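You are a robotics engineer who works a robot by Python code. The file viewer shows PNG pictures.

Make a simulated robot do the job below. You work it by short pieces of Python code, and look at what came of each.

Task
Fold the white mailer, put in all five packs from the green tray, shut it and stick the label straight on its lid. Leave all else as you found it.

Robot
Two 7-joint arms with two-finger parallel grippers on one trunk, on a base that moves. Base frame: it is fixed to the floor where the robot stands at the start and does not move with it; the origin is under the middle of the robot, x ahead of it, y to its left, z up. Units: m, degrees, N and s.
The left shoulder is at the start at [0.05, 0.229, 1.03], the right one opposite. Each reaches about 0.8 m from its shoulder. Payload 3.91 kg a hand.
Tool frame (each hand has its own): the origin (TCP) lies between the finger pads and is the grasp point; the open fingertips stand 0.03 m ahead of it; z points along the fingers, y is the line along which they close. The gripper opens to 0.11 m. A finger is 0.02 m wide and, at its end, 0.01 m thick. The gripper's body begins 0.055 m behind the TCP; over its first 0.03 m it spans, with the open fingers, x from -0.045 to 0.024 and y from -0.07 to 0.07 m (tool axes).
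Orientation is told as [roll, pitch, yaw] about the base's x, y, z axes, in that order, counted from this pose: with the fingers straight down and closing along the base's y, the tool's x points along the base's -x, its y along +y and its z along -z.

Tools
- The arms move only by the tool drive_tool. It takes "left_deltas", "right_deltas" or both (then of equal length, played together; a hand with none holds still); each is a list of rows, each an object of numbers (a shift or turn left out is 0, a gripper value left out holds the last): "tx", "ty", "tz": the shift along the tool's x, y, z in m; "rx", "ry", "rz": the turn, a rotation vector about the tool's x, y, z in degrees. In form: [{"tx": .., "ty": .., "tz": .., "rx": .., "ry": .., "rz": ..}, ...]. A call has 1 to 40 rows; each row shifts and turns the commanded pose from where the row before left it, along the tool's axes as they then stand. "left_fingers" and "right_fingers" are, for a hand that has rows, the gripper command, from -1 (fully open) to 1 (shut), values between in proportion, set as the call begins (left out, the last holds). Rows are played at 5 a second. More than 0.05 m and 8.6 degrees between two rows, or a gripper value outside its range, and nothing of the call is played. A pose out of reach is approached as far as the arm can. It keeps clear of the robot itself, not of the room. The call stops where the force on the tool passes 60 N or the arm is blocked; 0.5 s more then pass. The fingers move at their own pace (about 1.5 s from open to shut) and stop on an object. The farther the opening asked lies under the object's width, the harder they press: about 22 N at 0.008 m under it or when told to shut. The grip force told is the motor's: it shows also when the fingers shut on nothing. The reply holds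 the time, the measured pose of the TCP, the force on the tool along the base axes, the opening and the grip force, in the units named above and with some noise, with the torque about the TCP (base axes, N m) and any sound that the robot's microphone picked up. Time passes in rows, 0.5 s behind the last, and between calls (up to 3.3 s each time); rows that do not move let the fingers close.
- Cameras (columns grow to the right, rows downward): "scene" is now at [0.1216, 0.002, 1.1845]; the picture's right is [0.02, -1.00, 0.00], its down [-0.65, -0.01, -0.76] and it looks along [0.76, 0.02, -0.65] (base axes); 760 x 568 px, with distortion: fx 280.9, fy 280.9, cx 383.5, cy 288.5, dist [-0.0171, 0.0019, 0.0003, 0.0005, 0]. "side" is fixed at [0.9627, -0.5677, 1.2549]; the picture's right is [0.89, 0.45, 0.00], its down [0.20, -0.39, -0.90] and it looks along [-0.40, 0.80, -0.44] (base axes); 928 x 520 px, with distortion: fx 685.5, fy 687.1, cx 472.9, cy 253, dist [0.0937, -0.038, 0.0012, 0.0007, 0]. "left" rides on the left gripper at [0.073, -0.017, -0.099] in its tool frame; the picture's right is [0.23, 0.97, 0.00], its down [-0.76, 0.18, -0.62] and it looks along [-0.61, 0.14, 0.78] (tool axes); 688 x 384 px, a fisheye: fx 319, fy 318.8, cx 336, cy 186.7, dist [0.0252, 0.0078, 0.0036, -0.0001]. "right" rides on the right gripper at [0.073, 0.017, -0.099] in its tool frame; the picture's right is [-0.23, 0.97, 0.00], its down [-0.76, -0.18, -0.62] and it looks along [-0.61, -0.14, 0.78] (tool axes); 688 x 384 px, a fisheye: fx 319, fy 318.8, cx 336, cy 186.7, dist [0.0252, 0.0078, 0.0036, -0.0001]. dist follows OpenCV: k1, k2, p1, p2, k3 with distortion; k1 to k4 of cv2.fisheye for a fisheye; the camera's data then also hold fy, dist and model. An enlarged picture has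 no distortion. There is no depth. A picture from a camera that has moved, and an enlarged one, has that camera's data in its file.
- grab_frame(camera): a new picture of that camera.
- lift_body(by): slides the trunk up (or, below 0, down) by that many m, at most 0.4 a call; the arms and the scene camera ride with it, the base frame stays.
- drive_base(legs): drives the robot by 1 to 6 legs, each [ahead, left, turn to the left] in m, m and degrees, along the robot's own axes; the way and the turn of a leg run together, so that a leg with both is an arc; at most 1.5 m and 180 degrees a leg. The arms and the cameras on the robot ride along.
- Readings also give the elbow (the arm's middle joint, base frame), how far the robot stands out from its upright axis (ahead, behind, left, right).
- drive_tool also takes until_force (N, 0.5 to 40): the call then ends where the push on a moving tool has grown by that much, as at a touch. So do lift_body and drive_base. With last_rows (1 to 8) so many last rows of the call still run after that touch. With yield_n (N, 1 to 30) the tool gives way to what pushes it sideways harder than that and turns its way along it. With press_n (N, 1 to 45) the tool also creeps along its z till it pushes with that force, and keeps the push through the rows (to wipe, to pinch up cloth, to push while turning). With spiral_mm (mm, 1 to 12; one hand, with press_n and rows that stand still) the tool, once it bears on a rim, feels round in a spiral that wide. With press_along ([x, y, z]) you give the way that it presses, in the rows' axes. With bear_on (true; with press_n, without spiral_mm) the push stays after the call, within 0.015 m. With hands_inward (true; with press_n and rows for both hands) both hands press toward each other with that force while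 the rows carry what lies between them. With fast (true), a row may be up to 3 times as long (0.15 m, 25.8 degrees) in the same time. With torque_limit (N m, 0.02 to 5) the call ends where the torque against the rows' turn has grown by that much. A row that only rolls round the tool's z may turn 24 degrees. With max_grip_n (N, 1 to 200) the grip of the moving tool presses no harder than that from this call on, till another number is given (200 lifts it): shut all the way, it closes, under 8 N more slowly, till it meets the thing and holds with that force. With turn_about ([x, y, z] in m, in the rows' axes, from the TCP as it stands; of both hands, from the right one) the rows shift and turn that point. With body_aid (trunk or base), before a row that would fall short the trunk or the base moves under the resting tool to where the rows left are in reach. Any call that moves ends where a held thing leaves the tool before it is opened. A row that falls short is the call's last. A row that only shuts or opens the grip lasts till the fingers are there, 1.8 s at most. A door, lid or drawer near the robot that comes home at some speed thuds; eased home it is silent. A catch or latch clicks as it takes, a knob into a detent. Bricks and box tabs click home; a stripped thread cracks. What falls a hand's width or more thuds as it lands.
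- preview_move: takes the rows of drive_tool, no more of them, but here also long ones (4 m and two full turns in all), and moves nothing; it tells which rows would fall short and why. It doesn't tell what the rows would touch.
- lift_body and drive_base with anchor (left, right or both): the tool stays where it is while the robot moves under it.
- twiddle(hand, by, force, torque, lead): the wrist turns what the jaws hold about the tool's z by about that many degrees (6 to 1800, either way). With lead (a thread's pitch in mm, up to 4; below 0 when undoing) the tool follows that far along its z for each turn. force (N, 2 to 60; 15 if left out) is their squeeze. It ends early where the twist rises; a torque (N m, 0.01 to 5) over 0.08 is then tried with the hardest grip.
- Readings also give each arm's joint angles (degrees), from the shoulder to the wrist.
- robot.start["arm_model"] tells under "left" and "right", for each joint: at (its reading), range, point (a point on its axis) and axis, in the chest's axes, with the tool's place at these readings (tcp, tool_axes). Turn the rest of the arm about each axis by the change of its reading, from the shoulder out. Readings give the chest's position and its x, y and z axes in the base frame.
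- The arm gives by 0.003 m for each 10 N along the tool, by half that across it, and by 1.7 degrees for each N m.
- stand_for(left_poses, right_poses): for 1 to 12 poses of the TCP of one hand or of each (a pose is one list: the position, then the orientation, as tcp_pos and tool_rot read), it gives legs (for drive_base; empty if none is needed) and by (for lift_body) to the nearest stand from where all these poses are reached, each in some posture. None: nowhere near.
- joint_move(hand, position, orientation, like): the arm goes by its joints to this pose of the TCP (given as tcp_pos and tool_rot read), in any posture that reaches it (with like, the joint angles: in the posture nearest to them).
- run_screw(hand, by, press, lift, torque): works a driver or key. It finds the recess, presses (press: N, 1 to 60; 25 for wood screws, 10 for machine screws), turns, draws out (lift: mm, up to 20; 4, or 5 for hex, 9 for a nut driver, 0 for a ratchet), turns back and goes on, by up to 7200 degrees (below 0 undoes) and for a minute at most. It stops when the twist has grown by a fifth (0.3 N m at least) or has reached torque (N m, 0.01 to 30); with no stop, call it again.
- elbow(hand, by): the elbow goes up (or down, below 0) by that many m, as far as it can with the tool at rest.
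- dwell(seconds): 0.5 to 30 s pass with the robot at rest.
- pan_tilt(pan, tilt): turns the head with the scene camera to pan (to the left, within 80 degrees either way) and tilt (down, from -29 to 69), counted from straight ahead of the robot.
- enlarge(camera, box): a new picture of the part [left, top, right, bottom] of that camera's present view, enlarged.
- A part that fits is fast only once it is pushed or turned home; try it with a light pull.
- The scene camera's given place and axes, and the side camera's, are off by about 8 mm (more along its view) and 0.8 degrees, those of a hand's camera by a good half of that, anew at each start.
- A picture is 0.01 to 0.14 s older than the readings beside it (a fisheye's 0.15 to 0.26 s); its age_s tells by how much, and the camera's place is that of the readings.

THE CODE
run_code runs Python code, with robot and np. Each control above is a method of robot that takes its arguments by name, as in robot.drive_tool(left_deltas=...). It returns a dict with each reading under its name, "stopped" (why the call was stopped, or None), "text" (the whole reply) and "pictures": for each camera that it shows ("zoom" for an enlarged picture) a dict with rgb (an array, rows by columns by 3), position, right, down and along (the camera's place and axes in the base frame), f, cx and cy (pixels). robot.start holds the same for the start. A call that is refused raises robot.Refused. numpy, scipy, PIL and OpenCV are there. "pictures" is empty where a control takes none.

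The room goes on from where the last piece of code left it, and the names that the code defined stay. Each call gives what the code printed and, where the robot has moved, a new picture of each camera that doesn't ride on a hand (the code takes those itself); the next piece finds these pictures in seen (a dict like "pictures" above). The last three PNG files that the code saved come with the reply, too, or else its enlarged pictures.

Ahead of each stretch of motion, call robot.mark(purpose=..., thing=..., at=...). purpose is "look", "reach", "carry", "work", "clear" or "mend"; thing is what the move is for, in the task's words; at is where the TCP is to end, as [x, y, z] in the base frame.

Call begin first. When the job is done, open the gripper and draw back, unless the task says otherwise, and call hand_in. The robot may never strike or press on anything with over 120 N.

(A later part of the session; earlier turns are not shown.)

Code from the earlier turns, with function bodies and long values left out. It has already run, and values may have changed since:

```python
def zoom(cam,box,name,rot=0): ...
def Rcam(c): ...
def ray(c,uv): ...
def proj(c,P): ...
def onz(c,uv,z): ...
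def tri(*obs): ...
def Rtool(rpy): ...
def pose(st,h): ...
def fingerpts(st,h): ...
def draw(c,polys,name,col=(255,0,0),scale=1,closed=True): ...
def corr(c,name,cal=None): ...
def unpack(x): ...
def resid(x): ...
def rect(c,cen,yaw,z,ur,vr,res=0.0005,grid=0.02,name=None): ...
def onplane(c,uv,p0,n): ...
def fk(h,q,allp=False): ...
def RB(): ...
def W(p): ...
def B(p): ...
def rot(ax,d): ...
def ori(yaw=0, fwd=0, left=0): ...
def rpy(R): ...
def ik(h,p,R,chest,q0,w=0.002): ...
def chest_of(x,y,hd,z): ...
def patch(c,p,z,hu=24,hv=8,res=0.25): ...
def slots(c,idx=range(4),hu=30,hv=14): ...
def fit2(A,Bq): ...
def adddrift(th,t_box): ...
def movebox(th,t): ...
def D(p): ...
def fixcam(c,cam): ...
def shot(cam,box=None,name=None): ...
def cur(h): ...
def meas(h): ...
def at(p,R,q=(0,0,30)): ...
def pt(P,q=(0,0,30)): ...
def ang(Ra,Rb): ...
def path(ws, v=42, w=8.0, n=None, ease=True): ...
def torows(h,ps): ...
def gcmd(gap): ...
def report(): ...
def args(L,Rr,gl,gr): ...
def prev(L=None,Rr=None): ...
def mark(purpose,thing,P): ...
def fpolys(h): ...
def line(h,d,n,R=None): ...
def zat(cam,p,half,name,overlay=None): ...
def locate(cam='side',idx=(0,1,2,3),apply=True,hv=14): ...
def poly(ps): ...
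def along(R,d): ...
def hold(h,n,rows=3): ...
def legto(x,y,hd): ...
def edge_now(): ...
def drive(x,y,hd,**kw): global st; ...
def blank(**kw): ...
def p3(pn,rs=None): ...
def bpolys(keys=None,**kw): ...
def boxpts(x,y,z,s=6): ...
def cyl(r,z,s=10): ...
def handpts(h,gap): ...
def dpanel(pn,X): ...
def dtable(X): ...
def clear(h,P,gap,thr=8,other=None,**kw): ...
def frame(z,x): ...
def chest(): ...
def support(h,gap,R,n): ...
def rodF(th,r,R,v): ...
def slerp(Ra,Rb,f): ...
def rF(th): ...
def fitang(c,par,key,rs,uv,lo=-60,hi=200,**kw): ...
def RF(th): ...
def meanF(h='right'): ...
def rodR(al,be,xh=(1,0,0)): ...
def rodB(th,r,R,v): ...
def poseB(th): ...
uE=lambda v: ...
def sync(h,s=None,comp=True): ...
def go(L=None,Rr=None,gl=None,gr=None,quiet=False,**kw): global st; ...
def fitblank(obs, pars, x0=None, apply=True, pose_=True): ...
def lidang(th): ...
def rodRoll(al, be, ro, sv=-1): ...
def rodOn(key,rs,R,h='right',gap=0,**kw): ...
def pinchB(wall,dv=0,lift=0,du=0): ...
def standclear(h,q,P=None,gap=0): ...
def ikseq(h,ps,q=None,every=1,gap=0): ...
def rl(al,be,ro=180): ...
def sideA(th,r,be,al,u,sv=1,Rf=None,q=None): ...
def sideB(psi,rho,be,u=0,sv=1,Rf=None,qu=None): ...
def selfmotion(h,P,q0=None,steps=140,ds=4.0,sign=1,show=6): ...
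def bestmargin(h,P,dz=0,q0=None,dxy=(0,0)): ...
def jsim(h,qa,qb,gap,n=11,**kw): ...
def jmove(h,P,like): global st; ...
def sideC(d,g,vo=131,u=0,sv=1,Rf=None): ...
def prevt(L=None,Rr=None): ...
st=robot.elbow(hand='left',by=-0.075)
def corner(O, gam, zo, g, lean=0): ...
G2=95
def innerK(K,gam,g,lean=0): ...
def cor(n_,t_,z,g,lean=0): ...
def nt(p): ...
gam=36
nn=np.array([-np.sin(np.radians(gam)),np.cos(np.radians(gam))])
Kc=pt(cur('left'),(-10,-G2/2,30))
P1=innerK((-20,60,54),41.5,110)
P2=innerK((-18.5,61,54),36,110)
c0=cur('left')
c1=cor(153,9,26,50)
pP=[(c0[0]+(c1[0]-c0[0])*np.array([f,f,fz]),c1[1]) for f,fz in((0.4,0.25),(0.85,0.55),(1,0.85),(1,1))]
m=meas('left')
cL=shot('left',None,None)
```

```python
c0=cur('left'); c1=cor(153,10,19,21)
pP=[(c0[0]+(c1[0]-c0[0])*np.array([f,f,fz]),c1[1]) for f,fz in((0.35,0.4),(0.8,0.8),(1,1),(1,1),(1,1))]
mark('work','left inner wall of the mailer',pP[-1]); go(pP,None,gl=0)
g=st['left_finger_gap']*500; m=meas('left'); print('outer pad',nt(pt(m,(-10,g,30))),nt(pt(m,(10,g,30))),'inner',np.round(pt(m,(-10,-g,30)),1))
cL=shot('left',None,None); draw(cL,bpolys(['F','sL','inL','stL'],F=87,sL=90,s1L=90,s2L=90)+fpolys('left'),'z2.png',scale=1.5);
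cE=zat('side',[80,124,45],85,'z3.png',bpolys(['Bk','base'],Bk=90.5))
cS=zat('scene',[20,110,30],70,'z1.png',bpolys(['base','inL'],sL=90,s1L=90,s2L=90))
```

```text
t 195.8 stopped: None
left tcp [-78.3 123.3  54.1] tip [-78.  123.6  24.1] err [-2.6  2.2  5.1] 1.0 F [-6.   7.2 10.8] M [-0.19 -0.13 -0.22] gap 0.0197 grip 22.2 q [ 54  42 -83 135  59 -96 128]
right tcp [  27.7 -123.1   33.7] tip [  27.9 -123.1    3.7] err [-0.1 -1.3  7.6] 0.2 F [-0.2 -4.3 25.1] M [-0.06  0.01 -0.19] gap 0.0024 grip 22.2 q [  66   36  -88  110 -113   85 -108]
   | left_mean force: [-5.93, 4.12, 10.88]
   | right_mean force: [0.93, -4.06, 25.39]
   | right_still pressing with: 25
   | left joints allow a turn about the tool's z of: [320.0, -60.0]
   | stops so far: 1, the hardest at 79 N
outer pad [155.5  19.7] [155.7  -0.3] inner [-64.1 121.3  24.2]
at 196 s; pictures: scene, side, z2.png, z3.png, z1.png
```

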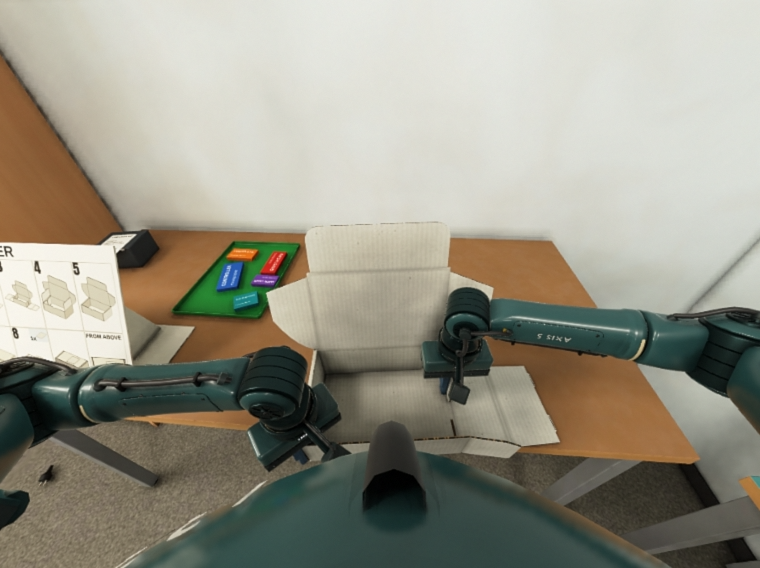

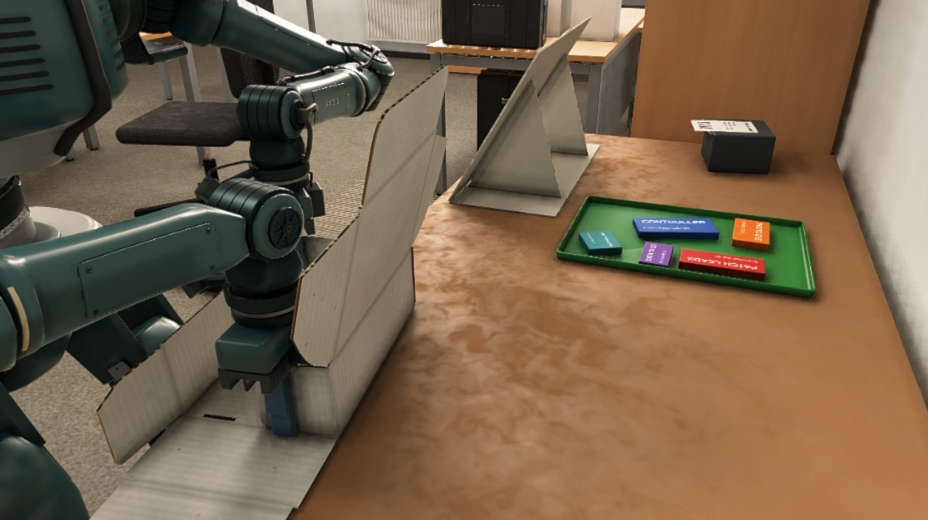

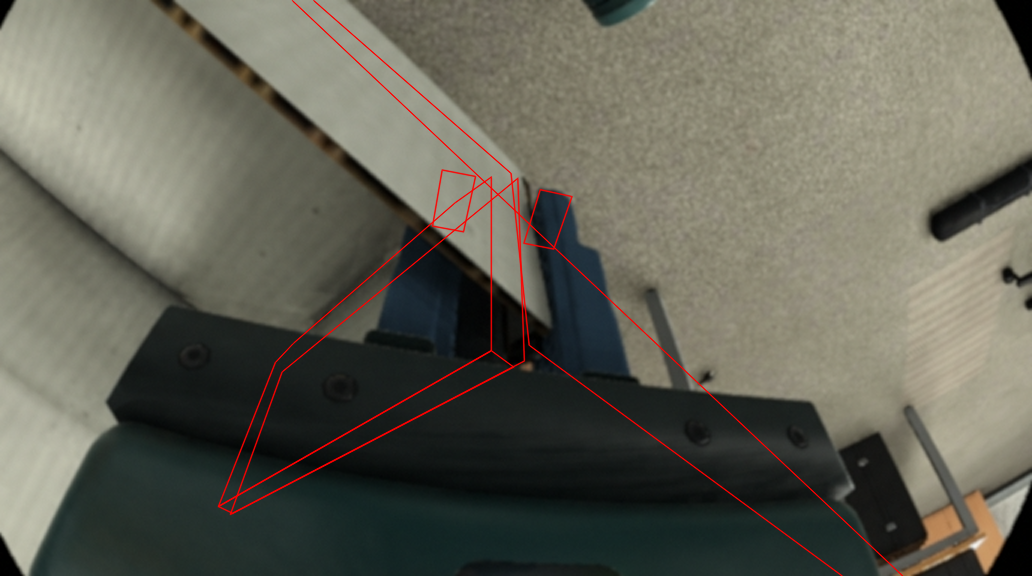

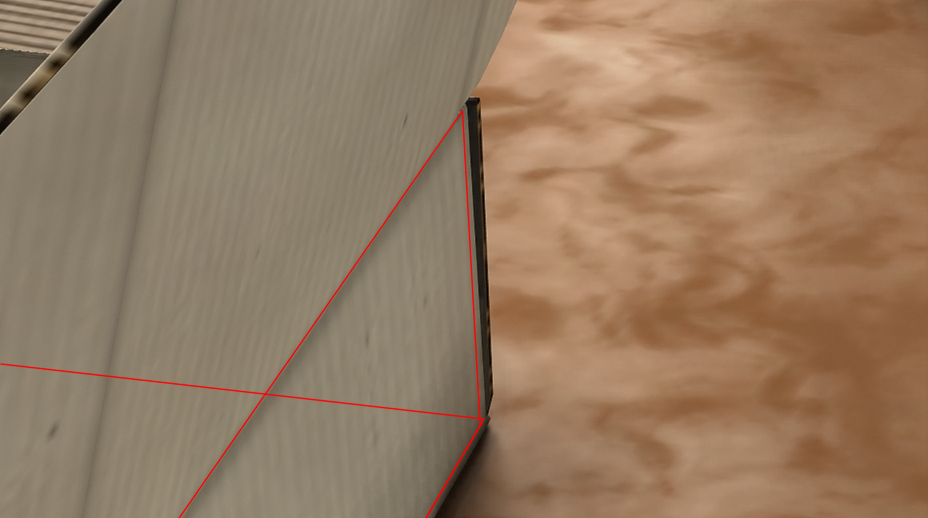

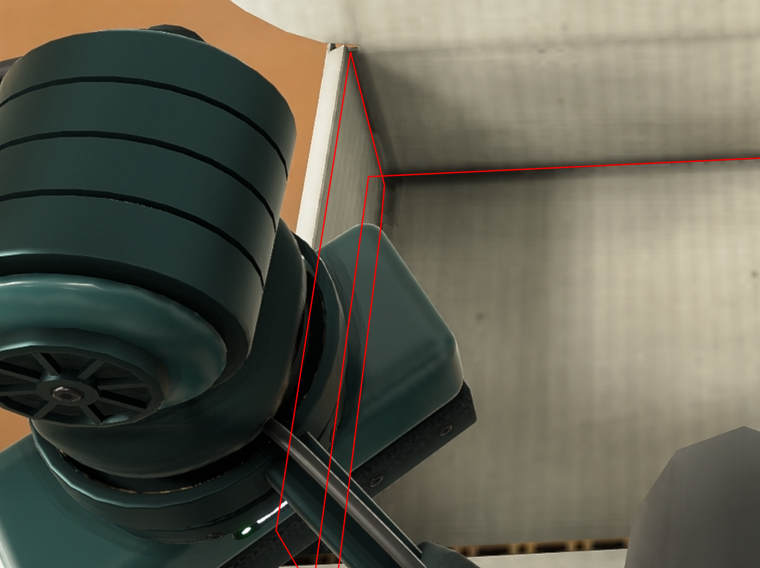

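```python
print(st['text'][-400:])
cS=zat('scene',[55,121,20],32,'z1.png')
cR=shot('right',None,None); draw(cR,bpolys(['base','inL'],sL=90,s1L=90,s2L=90),'z2.png',scale=1.5)
cR2=zat('right',[30,121,20],60,'z3.png')
```

```text
0.4702, 1.0522]
left joints allow a turn about the tool's z of: [320.0, -60.0]
trunk travel left (down, up): [-0.382, 0.121]
robot x, y, heading: [0.1625, -0.1407, 11.4]
stands out: [0.432, 0.295, 0.486, 0.454]
chest position: [0.1637, -0.1385, 1.163]
chest axes: [[0.98, 0.1989, 0.0026], [-0.1989, 0.98, -0.0006], [-0.0027, 0.0, 1.0]]
head pan, tilt: [0.1, 42.1]
stops so far: 1, the hardest at 79 N
at 196 s; pictures: z1.png, z2.png, z3.png
```

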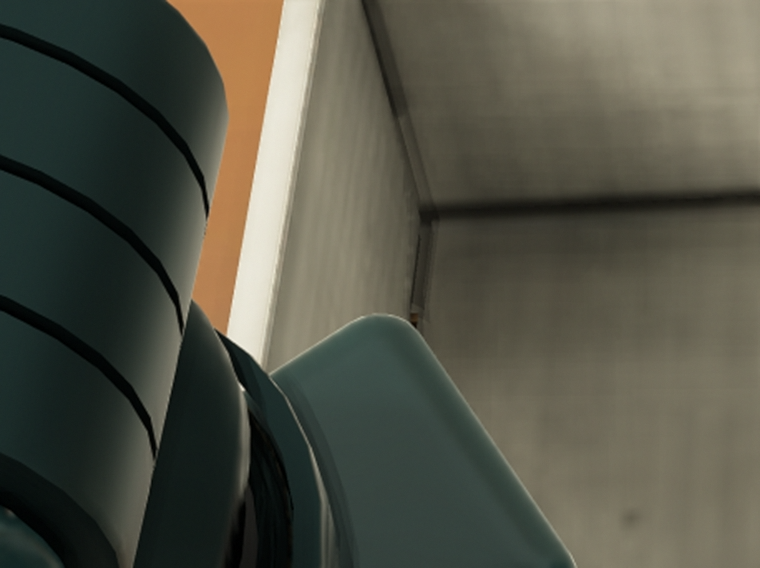

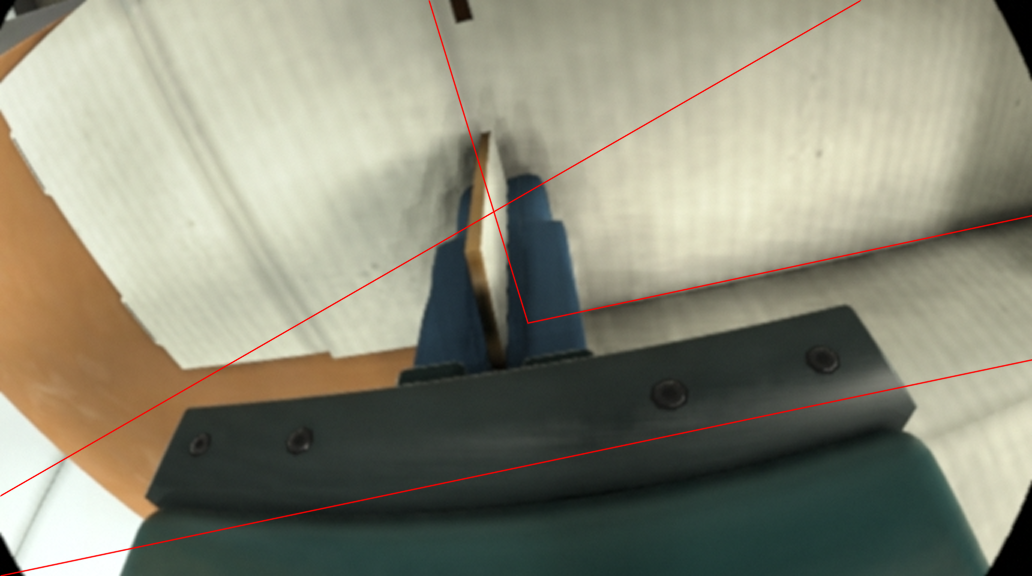

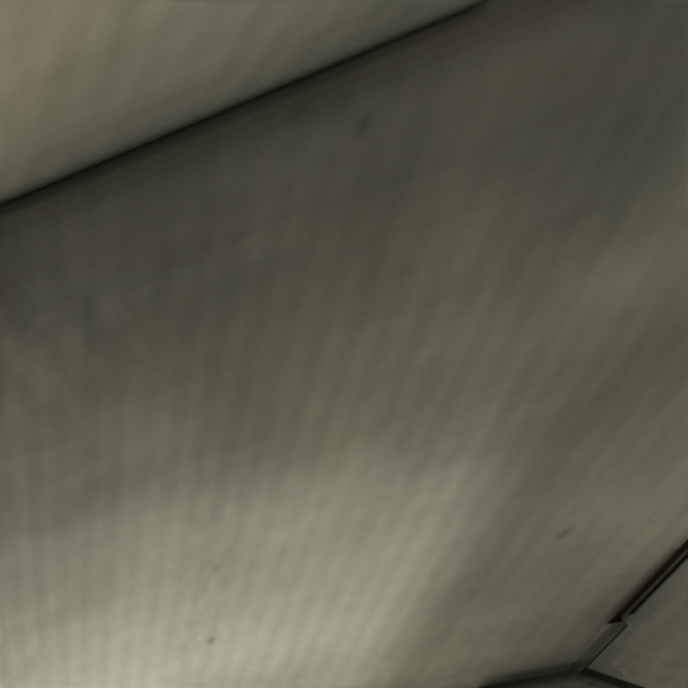

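```python
print(proj(cR,[W([43,121,3]),W([79,121,3]),W([-43,121,3])]))
c=shot('right',[640,40,688,100],'z1.png'); c=shot('right',[630,60,688,140],'z2.png')
cS=zat('scene',[52,121,5],20,'z3.png')
```

```text
[[705.482   97.0613]
 [689.1074 142.4694]
 [736.152  -37.464 ]]
at 196 s; pictures: z1.png, z2.png, z3.png
```

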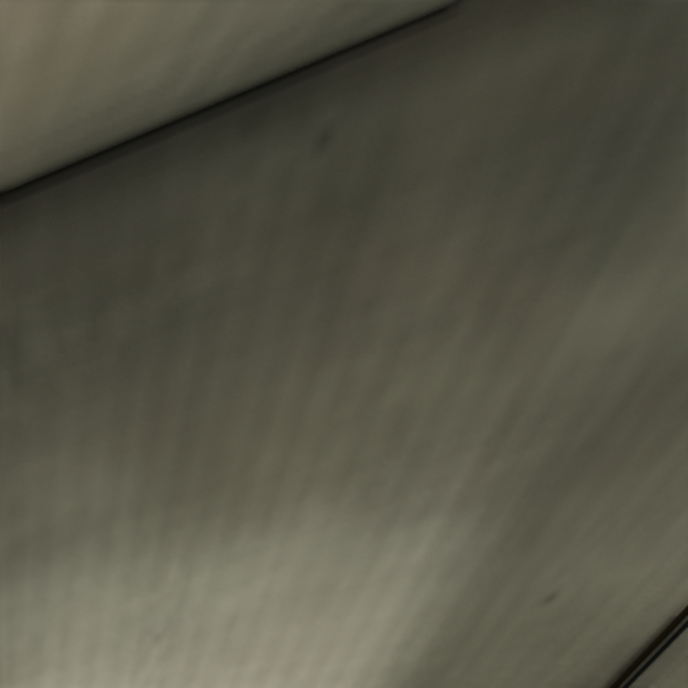

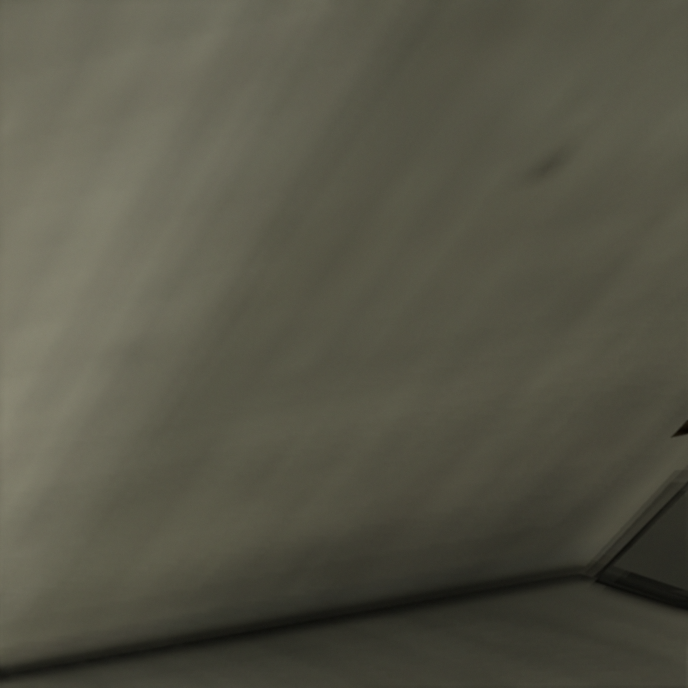

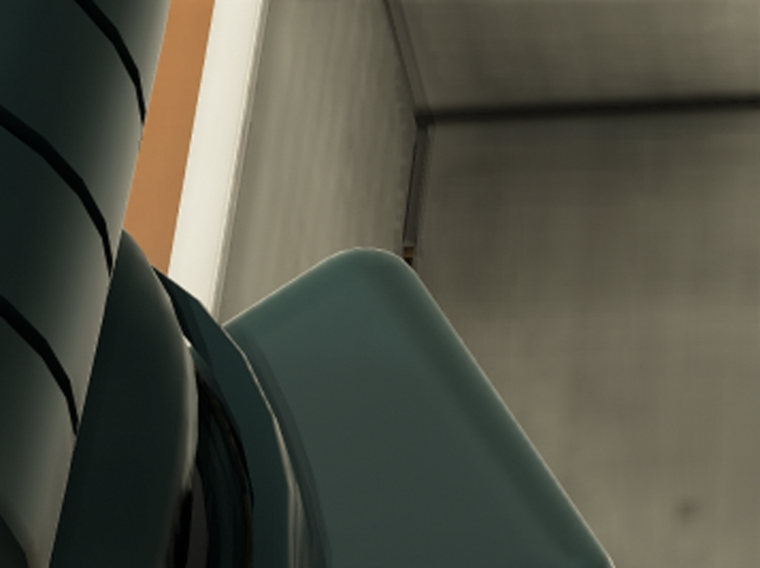

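```python
c1=cor(155,10,24,32)
mark('work','left inner wall of the mailer',c1); go(path([cur('left'),c1],n=2,ease=False)+[c1],None,gl=32)
cS=zat('scene',[45,121,20],32,'z1.png')
cR2=zat('right',[30,121,20],60,'z3.png')
cL=shot('left',[200,100,420,320],'z2.png')
```

```text
t 197.5 stopped: None
left tcp [-74.  119.2  54.5] tip [-73.8 119.7  24.5] err [-0.4  0.9  0.5] 1.1 F [-2.1  3.3 -0.6] M [-0.21 -0.08 -0.05] gap 0.0303 grip 3.2 q [ 55  41 -82 134  60 -97 128]
right tcp [  27.6 -123.2   33.7] tip [  27.9 -123.1    3.7] err [-0.1 -1.4  7.6] 0.4 F [-1.2 -4.5 25.3] M [-0.    0.03 -0.23] gap 0.0024 grip 22.0 q [  66   36  -88  110 -113   85 -108]
   | right_still pressing with: 25
   | left joints allow a turn about the tool's z of: [320.0, -50.0]
   | stops so far: 1, the hardest at 79 N
at 197 s; pictures: scene, side, z1.png, z3.png, z2.png
```

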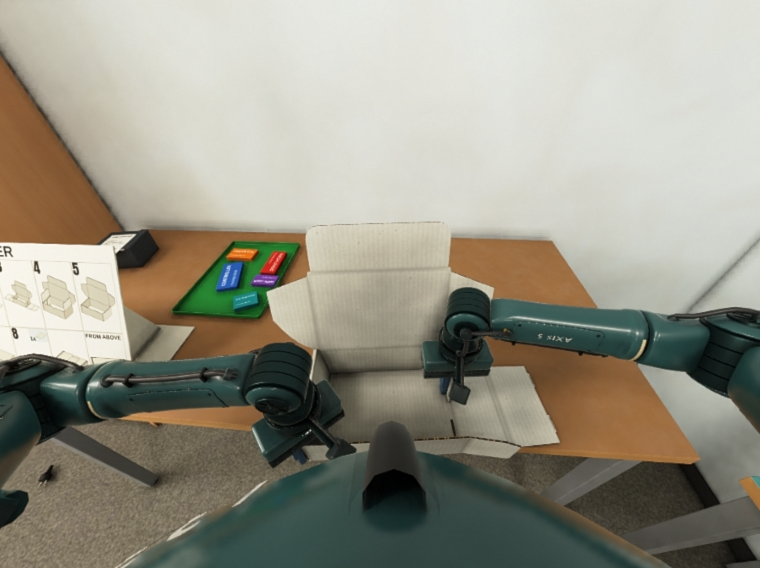

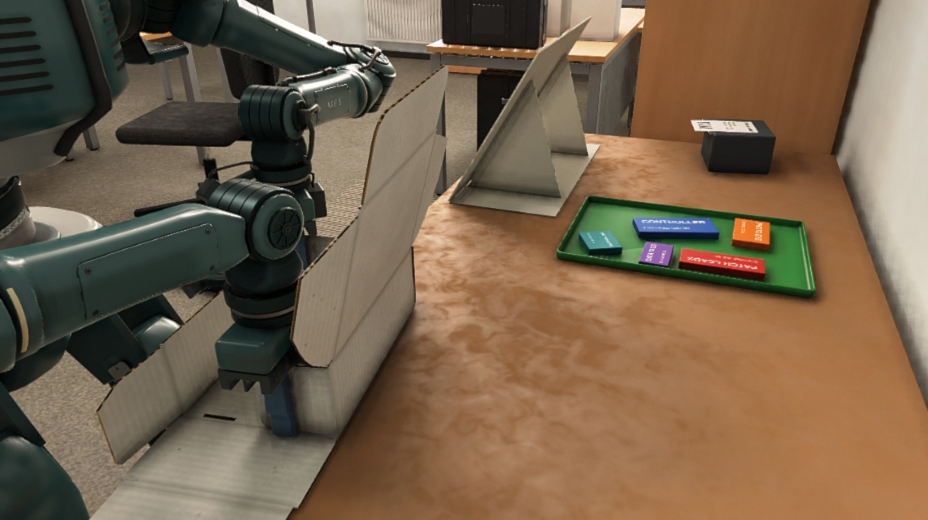

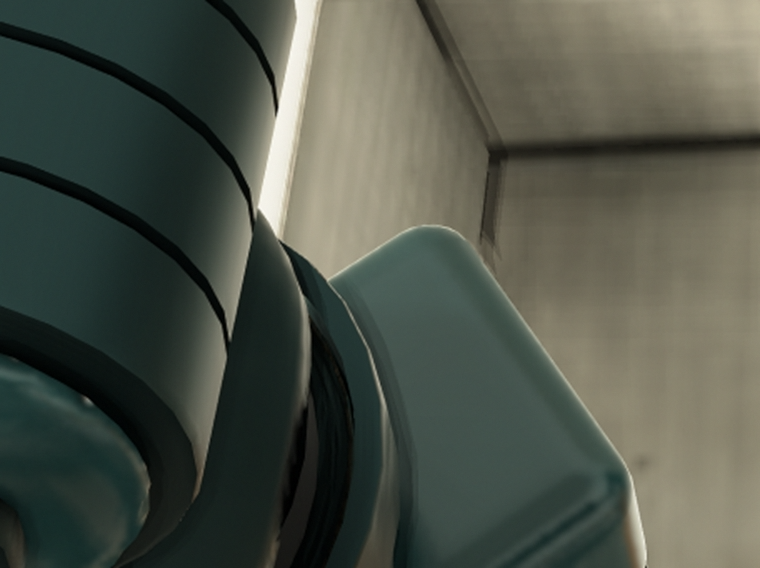

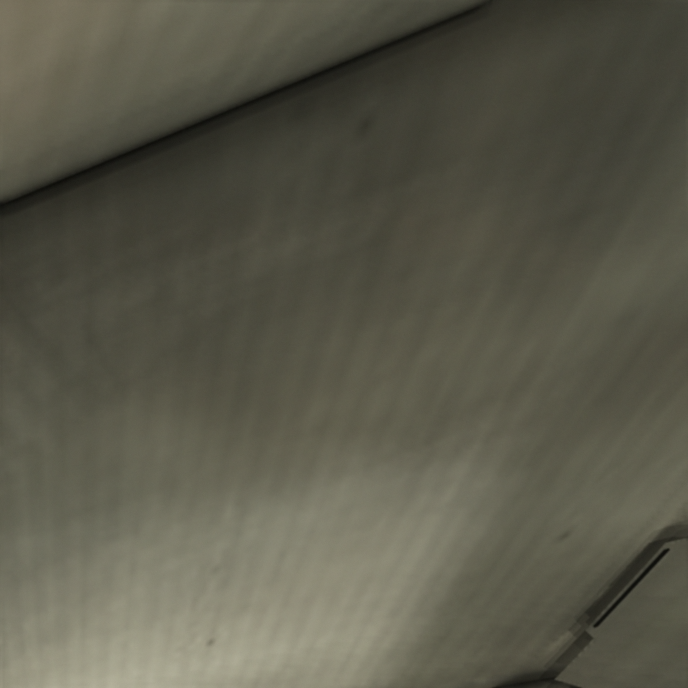

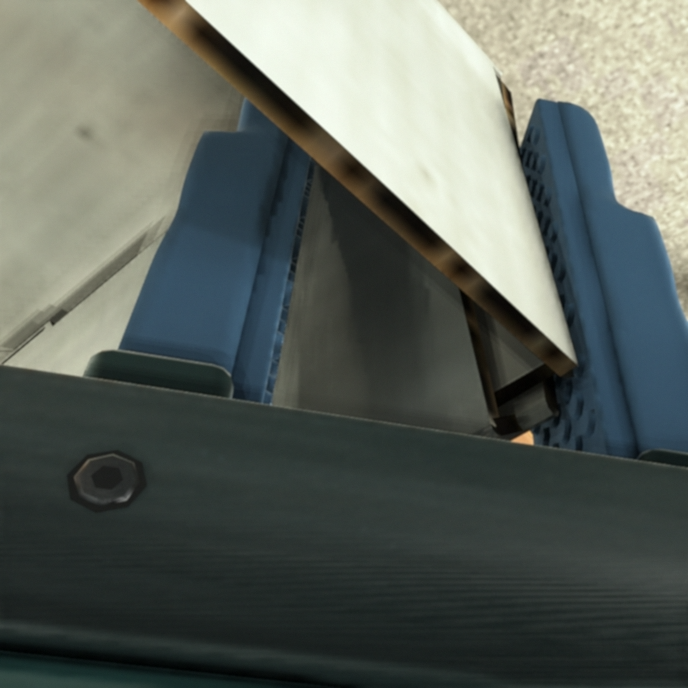

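```python
cA=shot('left',[335,195,395,255],'z1.png')
cS=zat('scene',[80,124,84],22,'z2.png')
cE=zat('side',[-60,124,84],50,'z3.png',bpolys(['sL','stL','inL'],sL=89,s1L=80,s2L=90))
```

```text
at 197 s; pictures: z1.png, z2.png, z3.png
```

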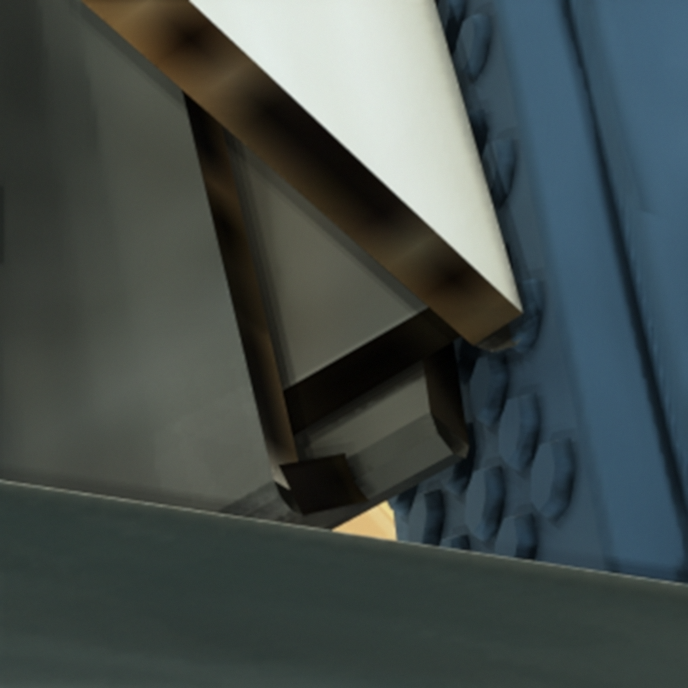

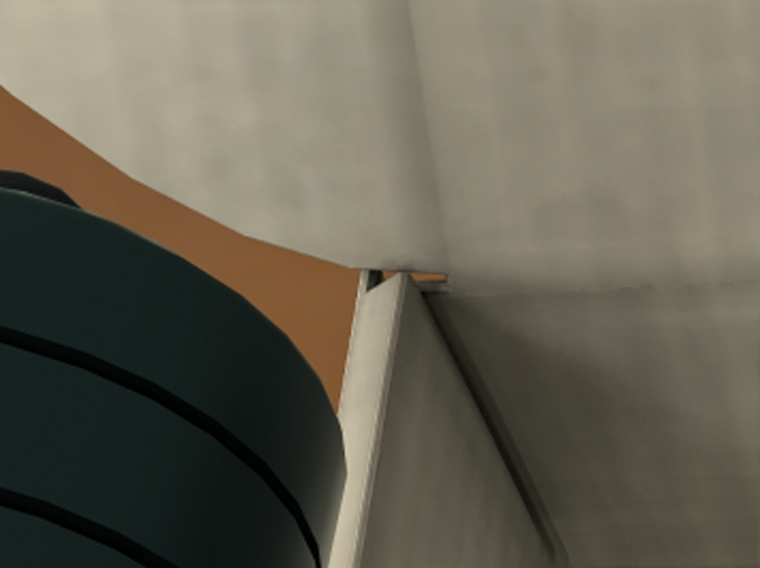

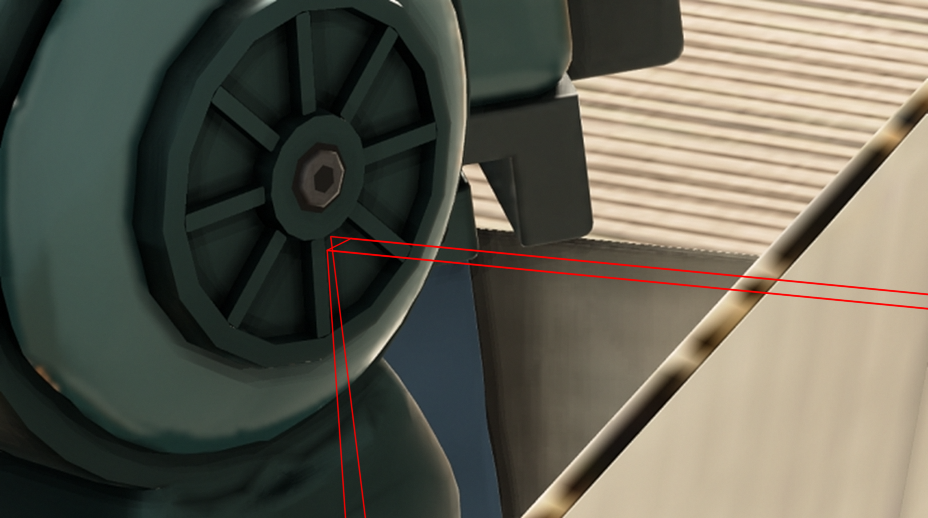

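```python
def wallgrip(u,z,pitch,sv=1,yaw=0,v=124):
    return at([u,sv*v,z],rot('v',pitch)@rot('z',yaw)@rl(0,90))
wR=[cur('left'),at([-69,120.5,22],rot('v',5)@rot('z',22)@rl(0,90)),at([-62,123,20],rot('v',11)@rot('z',9)@rl(0,90)),wallgrip(-58,17,15,v=125)]
kw=dict(F=85,sL=88,s1L=57,s2L=112,eFL=88,eBL=90)
for P in wR: print(np.round(pt(P,(-24,0,-55))),clear('left',P,31,thr=3,**kw))
pR=path(wR,v=10,w=7); ikseq('left',pR,every=3)
mark('work','left inner wall of the mailer',pR[-1]); go(pR,None)
go([cur('left')]*3,None,gl=0)
cL=shot('left',None,None); draw(cL,bpolys(['F','sL','inL','stL'],F=85,sL=90,s1L=60,s2L=120)+fpolys('left'),'z2.png',scale=1.5);
cE=zat('side',[-30,124,84],50,'z3.png',[W(pt(meas('left'),(x,y,-55))) .reshape(1,3).repeat(2,0)+np.array([[0,0,0],[0,0,0.002]]) for x in(-24,24) for y in(-60,0)]+bpolys(['sL','stL','inL'],sL=90,s1L=60,s2L=120))
cR2=zat('right',[30,121,20],60,'z1.png')
```

```text
[-54. 132. 109.] ['f-/inL 0', 'f+/F 1', 'f+/eFL 1', 'f+/sL 0', 'f+/stL 2']
[-39. 129. 105.] ['f-/inL 0', 'f+/sL 0', 'f+/stL 1']
[-23. 127.  99.] ['f-/inL 0']
[-13. 125.  93.] ['f-/inL 0', 'body/stL 3', 'body/inL 3']
0 [ 55  42 -82 133  61 -95 124] 0.0 stand 158
3 [ 57  42 -82 127  71 -93 100] 0.0 stand 158
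6 [ 58  41 -82 120  78 -93  80] 0.0 stand 156
least to the stand 156
t 199.9 stopped: None
left tcp [-49.4 126.5  45.7] tip [-57.1 126.8  16.7] err [ 0.9  1.5 -0.3] 0.6 F [ 1.7 -1.4  1.8] M [-0.02 -0.01  0.  ] gap 0.0317 grip 0.1 q [ 58  42 -81 120  78 -94  80]
right tcp [  27.8 -123.3   33.7] tip [  28.1 -123.2    3.7] err [ 0.1 -1.5  7.6] 0.2 F [-0.6 -3.7 26.1] M [-0.08 -0.05 -0.15] gap 0.0024 grip 22.3 q [  66   36  -88  110 -113   85 -108]
   | right_still pressing with: 25
   | left joints allow a turn about the tool's z of: [250.0, -90.0]
   | stops so far: 1, the hardest at 79 N
t 201.1 stopped: None
left tcp [-49.8 127.5  45.2] tip [-57.4 127.8  16.2] err [ 0.4  2.5 -0.8] 0.7 F [-1.2  2.9 -0.4] M [-0.1  -0.   -0.17] gap 0.0088 grip 21.7 q [ 58  42 -82 120  78 -94  80]
right tcp [  27.9 -123.2   33.7] tip [  28.1 -123.1    3.7] err [ 0.1 -1.4  7.6] 0.3 F [-1.3 -5.  26.4] M [-0.01 -0.02 -0.19] gap 0.0024 grip 22.1 q [  66   36  -88  110 -113   85 -108]
   | left_mean force: [-0.08, 0.79, -0.2]
   | right_mean force: [0.01, -4.23, 25.96]
   | right_still pressing with: 25
   | left joints allow a turn about the tool's z of: [250.0, -90.0]
   | stops so far: 1, the hardest at 79 N
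at 201 s; pictures: scene, side, z2.png, z3.png, z1.png
```

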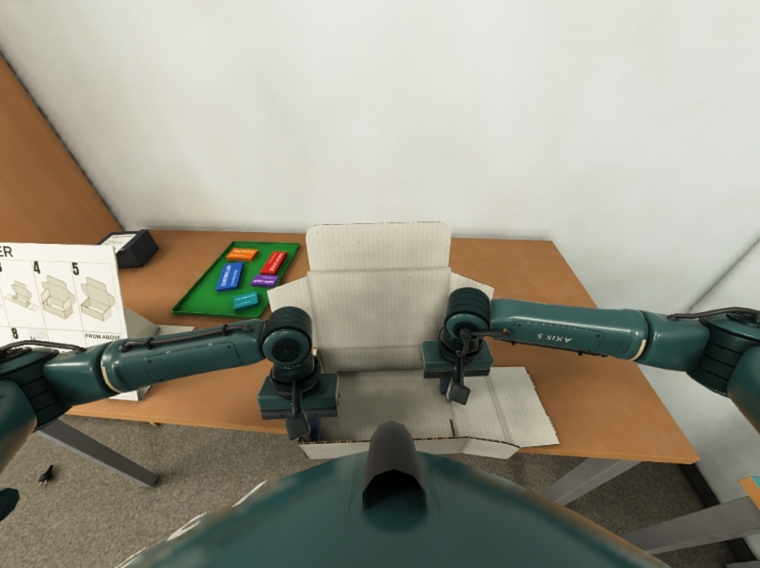

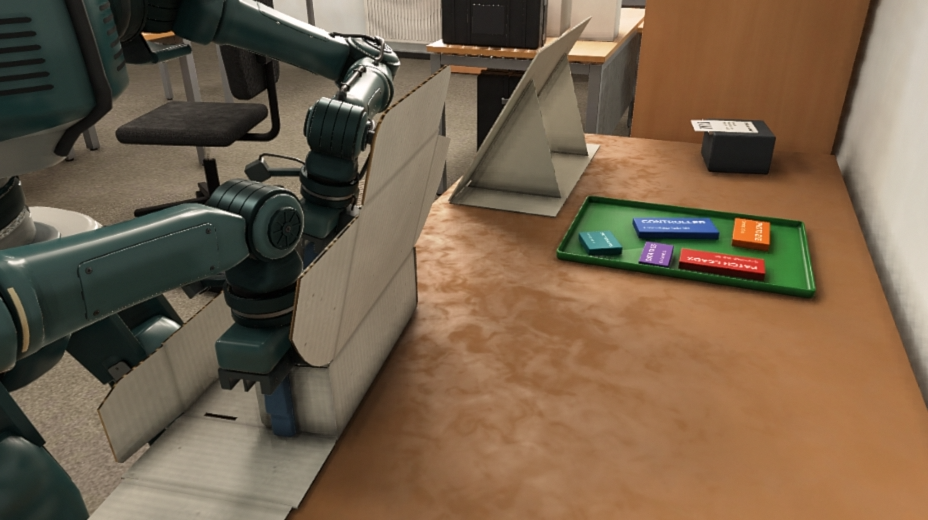

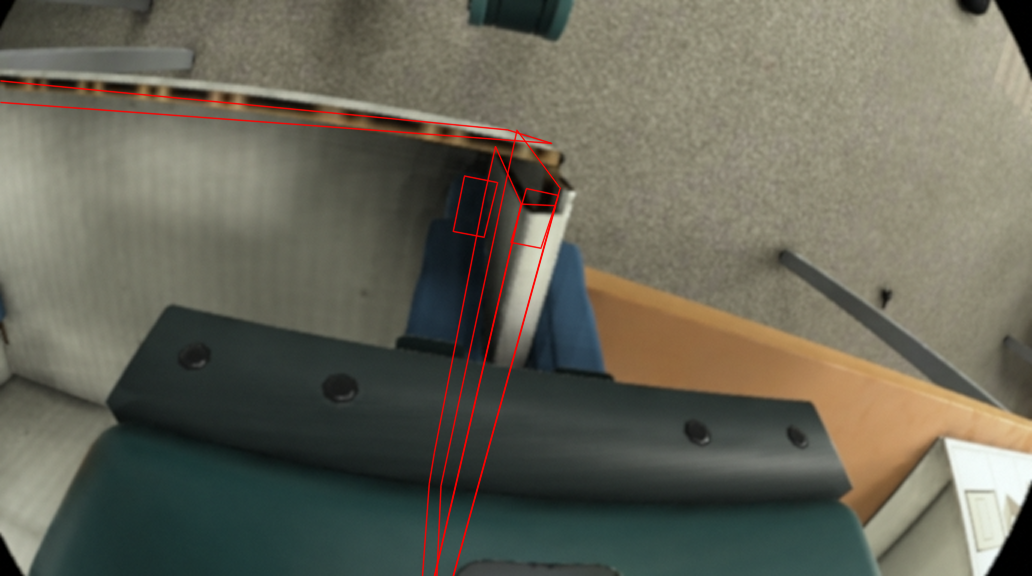

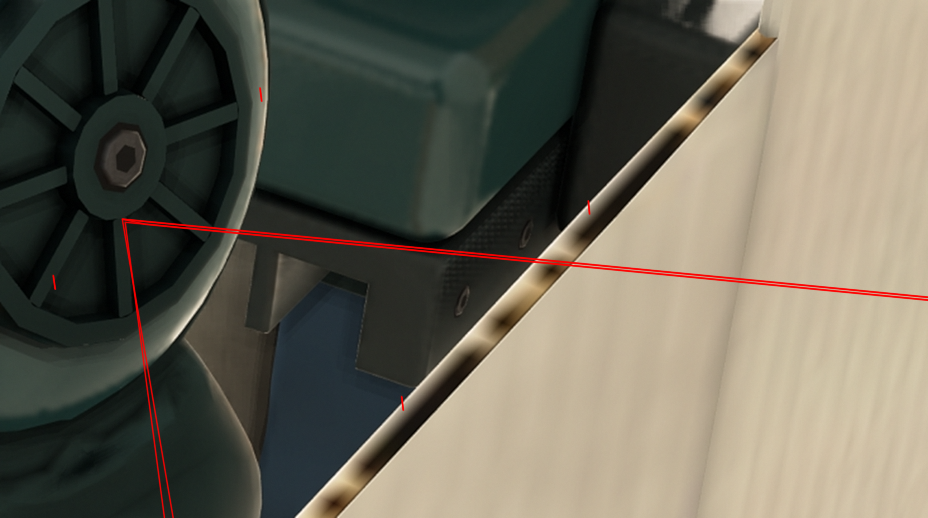

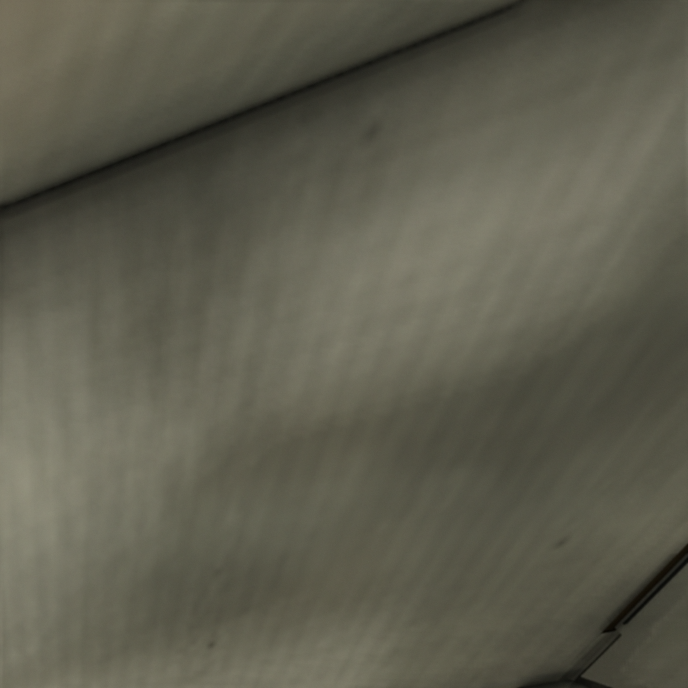

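```python
P=cur('left'); mark('work','left inner wall of the mailer',(P[0]-[0,0,7],P[1]))
go([P]*5,None,press_n=38,press_along=along(P[1],[0,0,-1]))
cL=shot('left',[300,70,420,190],'z2.png')
cR2=zat('right',[30,121,20],60,'z1.png')
```

```text
t 202.6 stopped: None
left tcp [-50.7 128.9  42.7] tip [-58.2 129.1  13.6] err [-0.5  3.9 -3.3] 1.0 F [-3.3  7.4 34.4] M [-0.1   0.01 -0.15] gap 0.0091 grip 21.7 q [ 58  42 -82 120  77 -93  79]
right tcp [  27.9 -123.2   33.7] tip [  28.1 -123.1    3.7] err [ 0.1 -1.4  7.6] 0.2 F [ 2.1 -3.4 25.1] M [-0.05  0.1  -0.18] gap 0.0024 grip 22.4 q [  66   36  -88  110 -113   85 -108]
   | left_mean force: [-4.16, 5.82, 25.12]
   | right_mean force: [2.02, -3.15, 24.72]
   | right_still pressing with: 25
   | left joints allow a turn about the tool's z of: [250.0, -100.0]
   | stops so far: 1, the hardest at 79 N
at 203 s; pictures: scene, side, z2.png, z1.png
```

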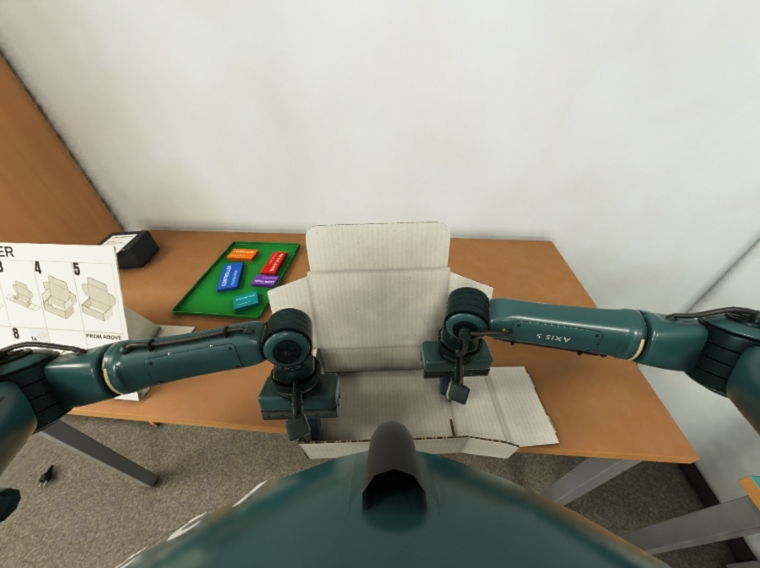

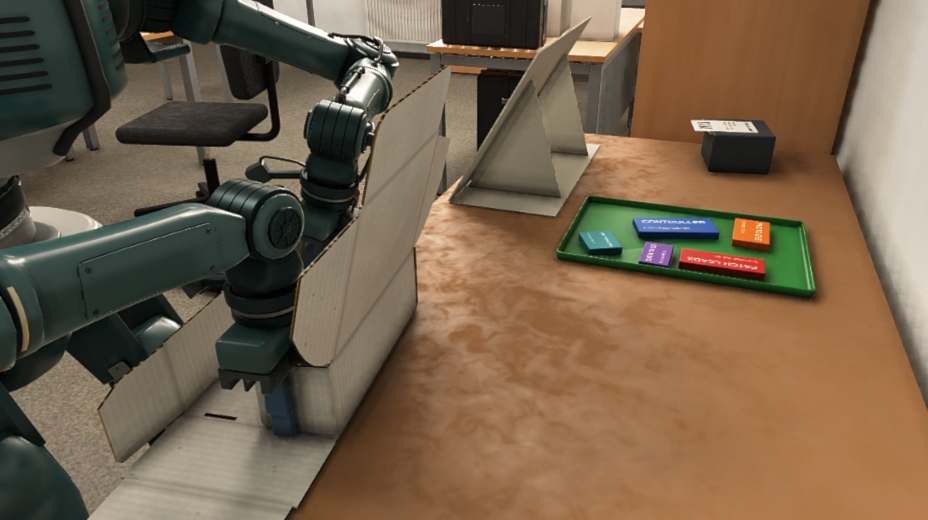

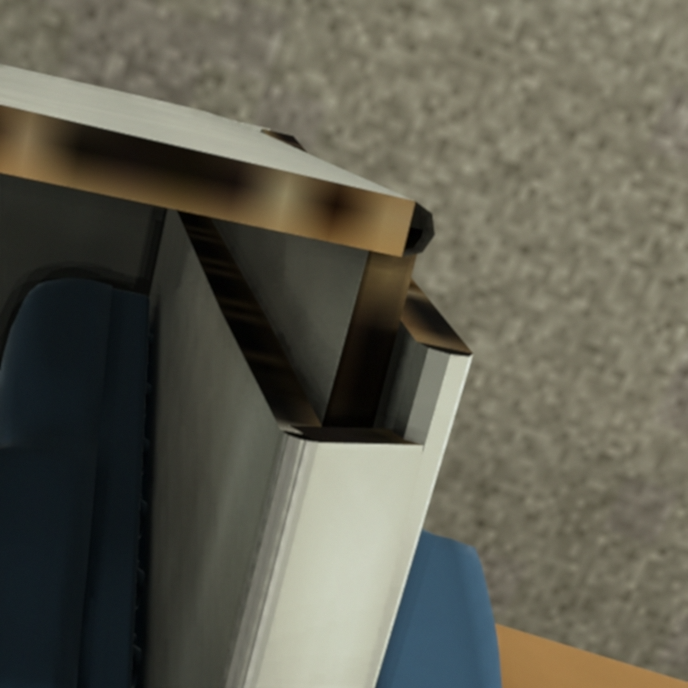

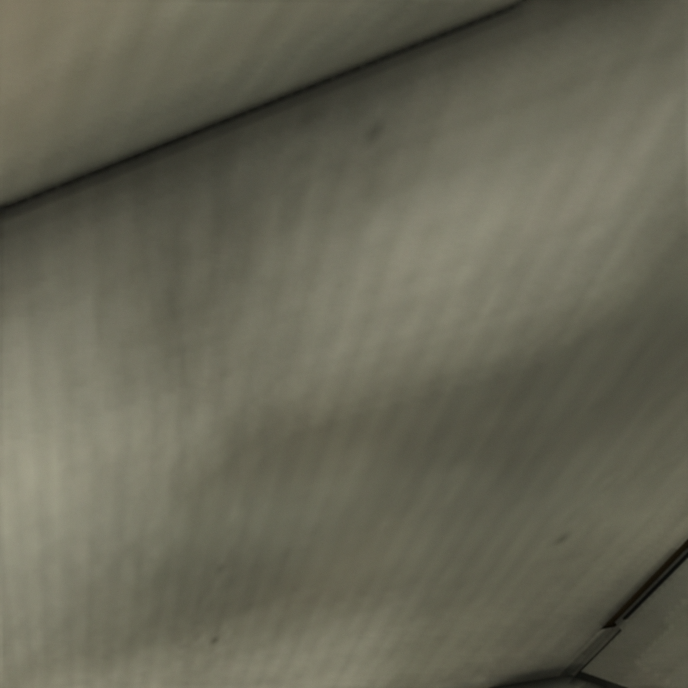

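```python
P=cur('left'); mark('work','left inner wall of the mailer',(P[0]-[0,0,4],P[1]))
go([P]*6,None,gl=0,max_grip_n=7,press_n=38,press_along=along(P[1],[0,0,-1]))
cL=shot('left',[300,70,420,190],'z2.png')
cR2=zat('right',[30,121,20],60,'z1.png')
```

```text
t 203.9 stopped: None
left tcp [-48.2 129.3  38.3] tip [-54.5 129.5   9. ] err [3.2 1.5 5.5] 2.4 F [-3.5  9.3 35.5] M [-0.03 -1.22 -0.18] gap 0.0095 grip 7.5 q [ 57  42 -82 121  74 -92  80]
right tcp [  27.8 -123.3   33.7] tip [  28.1 -123.2    3.7] err [ 0.1 -1.5  7.6] 0.2 F [ 2.1 -3.9 24.4] M [-0.1   0.23 -0.18] gap 0.0024 grip 22.1 q [  66   36  -88  110 -113   85 -108]
   | left_mean force: [-6.4, 7.55, 33.62]
   | right_mean force: [2.78, -2.49, 24.35]
   | right_still pressing with: 25
   | left joints allow a turn about the tool's z of: [250.0, -100.0]
   | stops so far: 1, the hardest at 79 N
at 204 s; pictures: scene, side, z2.png, z1.png
```

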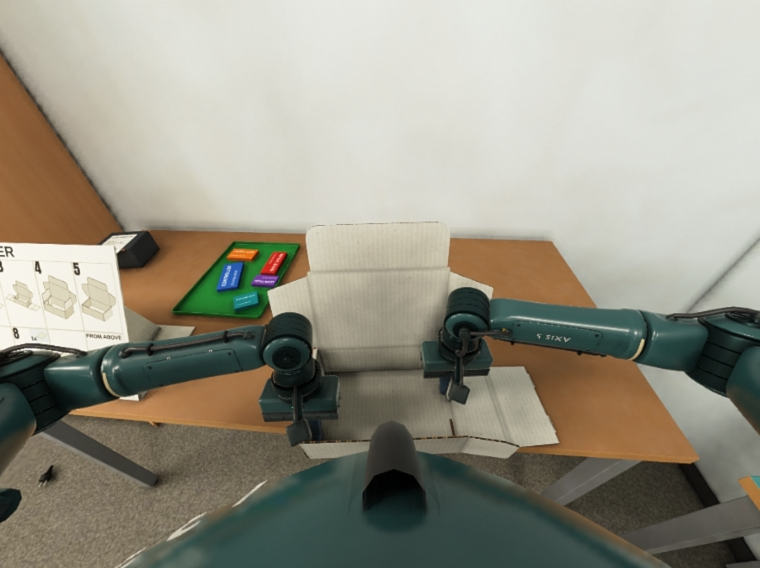

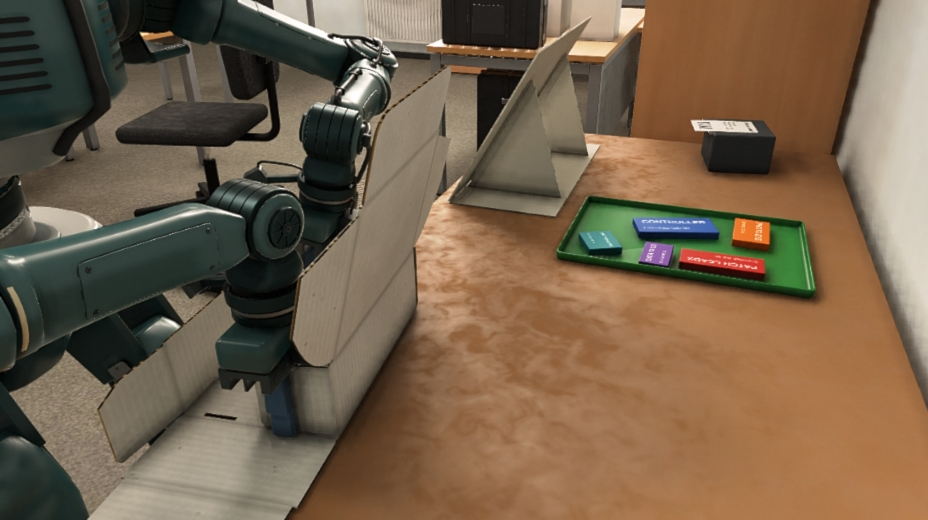

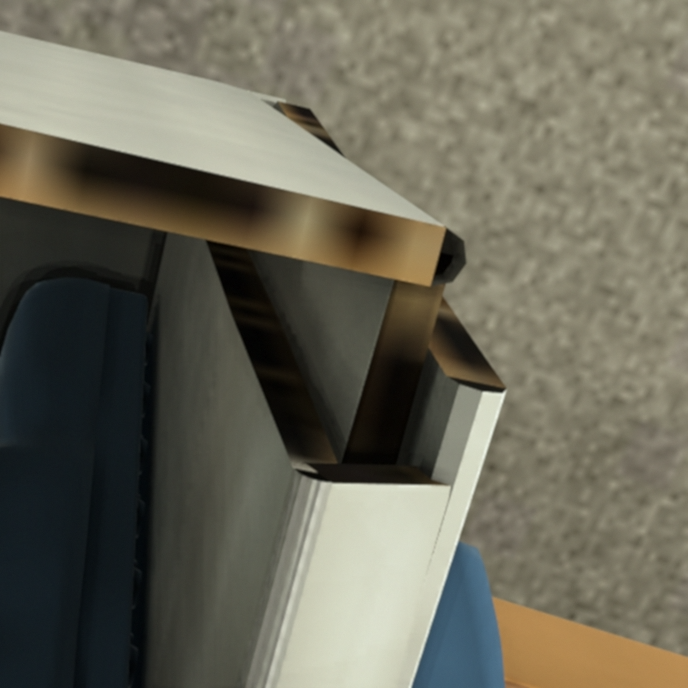

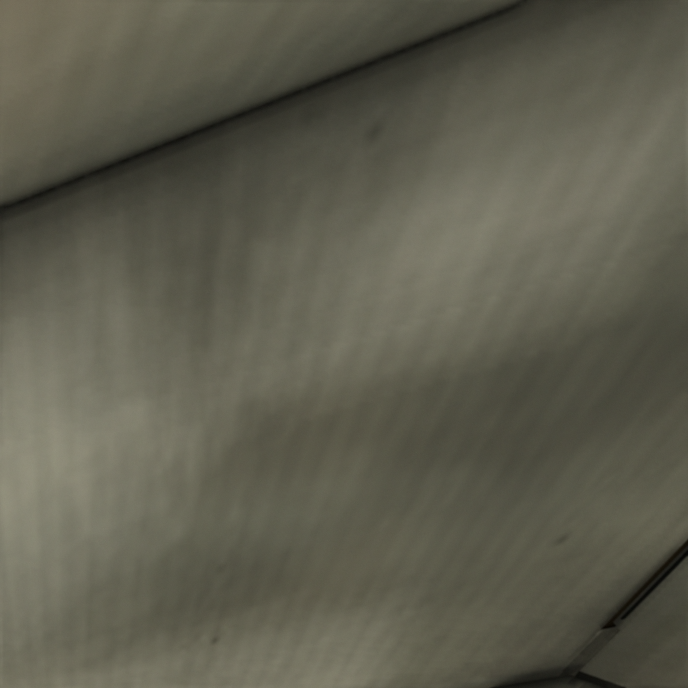

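```python
print(np.round(B(cL['position']),1))
# rays meet the plane u=-79 (the strip's and the inner wall's front edges)
p0=W([-79,0,0]); nU=RB()[:,0]
for nm,uv in(('strip outer',(448,484)),('strip inner',(324,482)),('inner wall top inner face',(293,466)),('inner wall lower',(208,243))):
    print(nm,np.round(B(np.ravel(onplane(cL,uv,p0,nU))),1))
p0=W([-82,0,0])
for nm,uv in(('outer wall top out',(504,389)),('outer wall top in',(456,380)),('outer wall lower out',(444,300)),('outer wall bottom',(310,106))):
    print(nm,np.round(B(np.ravel(onplane(cL,uv,p0,nU))),1))
cS=zat('scene',[80,124,84],22,'z2.png'); cE=zat('side',[80,124,70],45,'z3.png')
c=shot('right',[660,85,688,125],'z1.png')
```

```text
[-100.2  111.5  148.3]
strip outer [-79.  129.1  84.7]
strip inner [-79.  123.7  87.2]
inner wall top inner face [-79.  122.6  86. ]
inner wall lower [-79.  121.1  50.2]
outer wall top out [-82.  131.5  80.2]
outer wall top in [-82.  129.4  80.3]
outer wall lower out [-82.  131.5  66.1]
outer wall bottom [-82.  130.9   7.8]
at 204 s; pictures: z2.png, z3.png, z1.png
```

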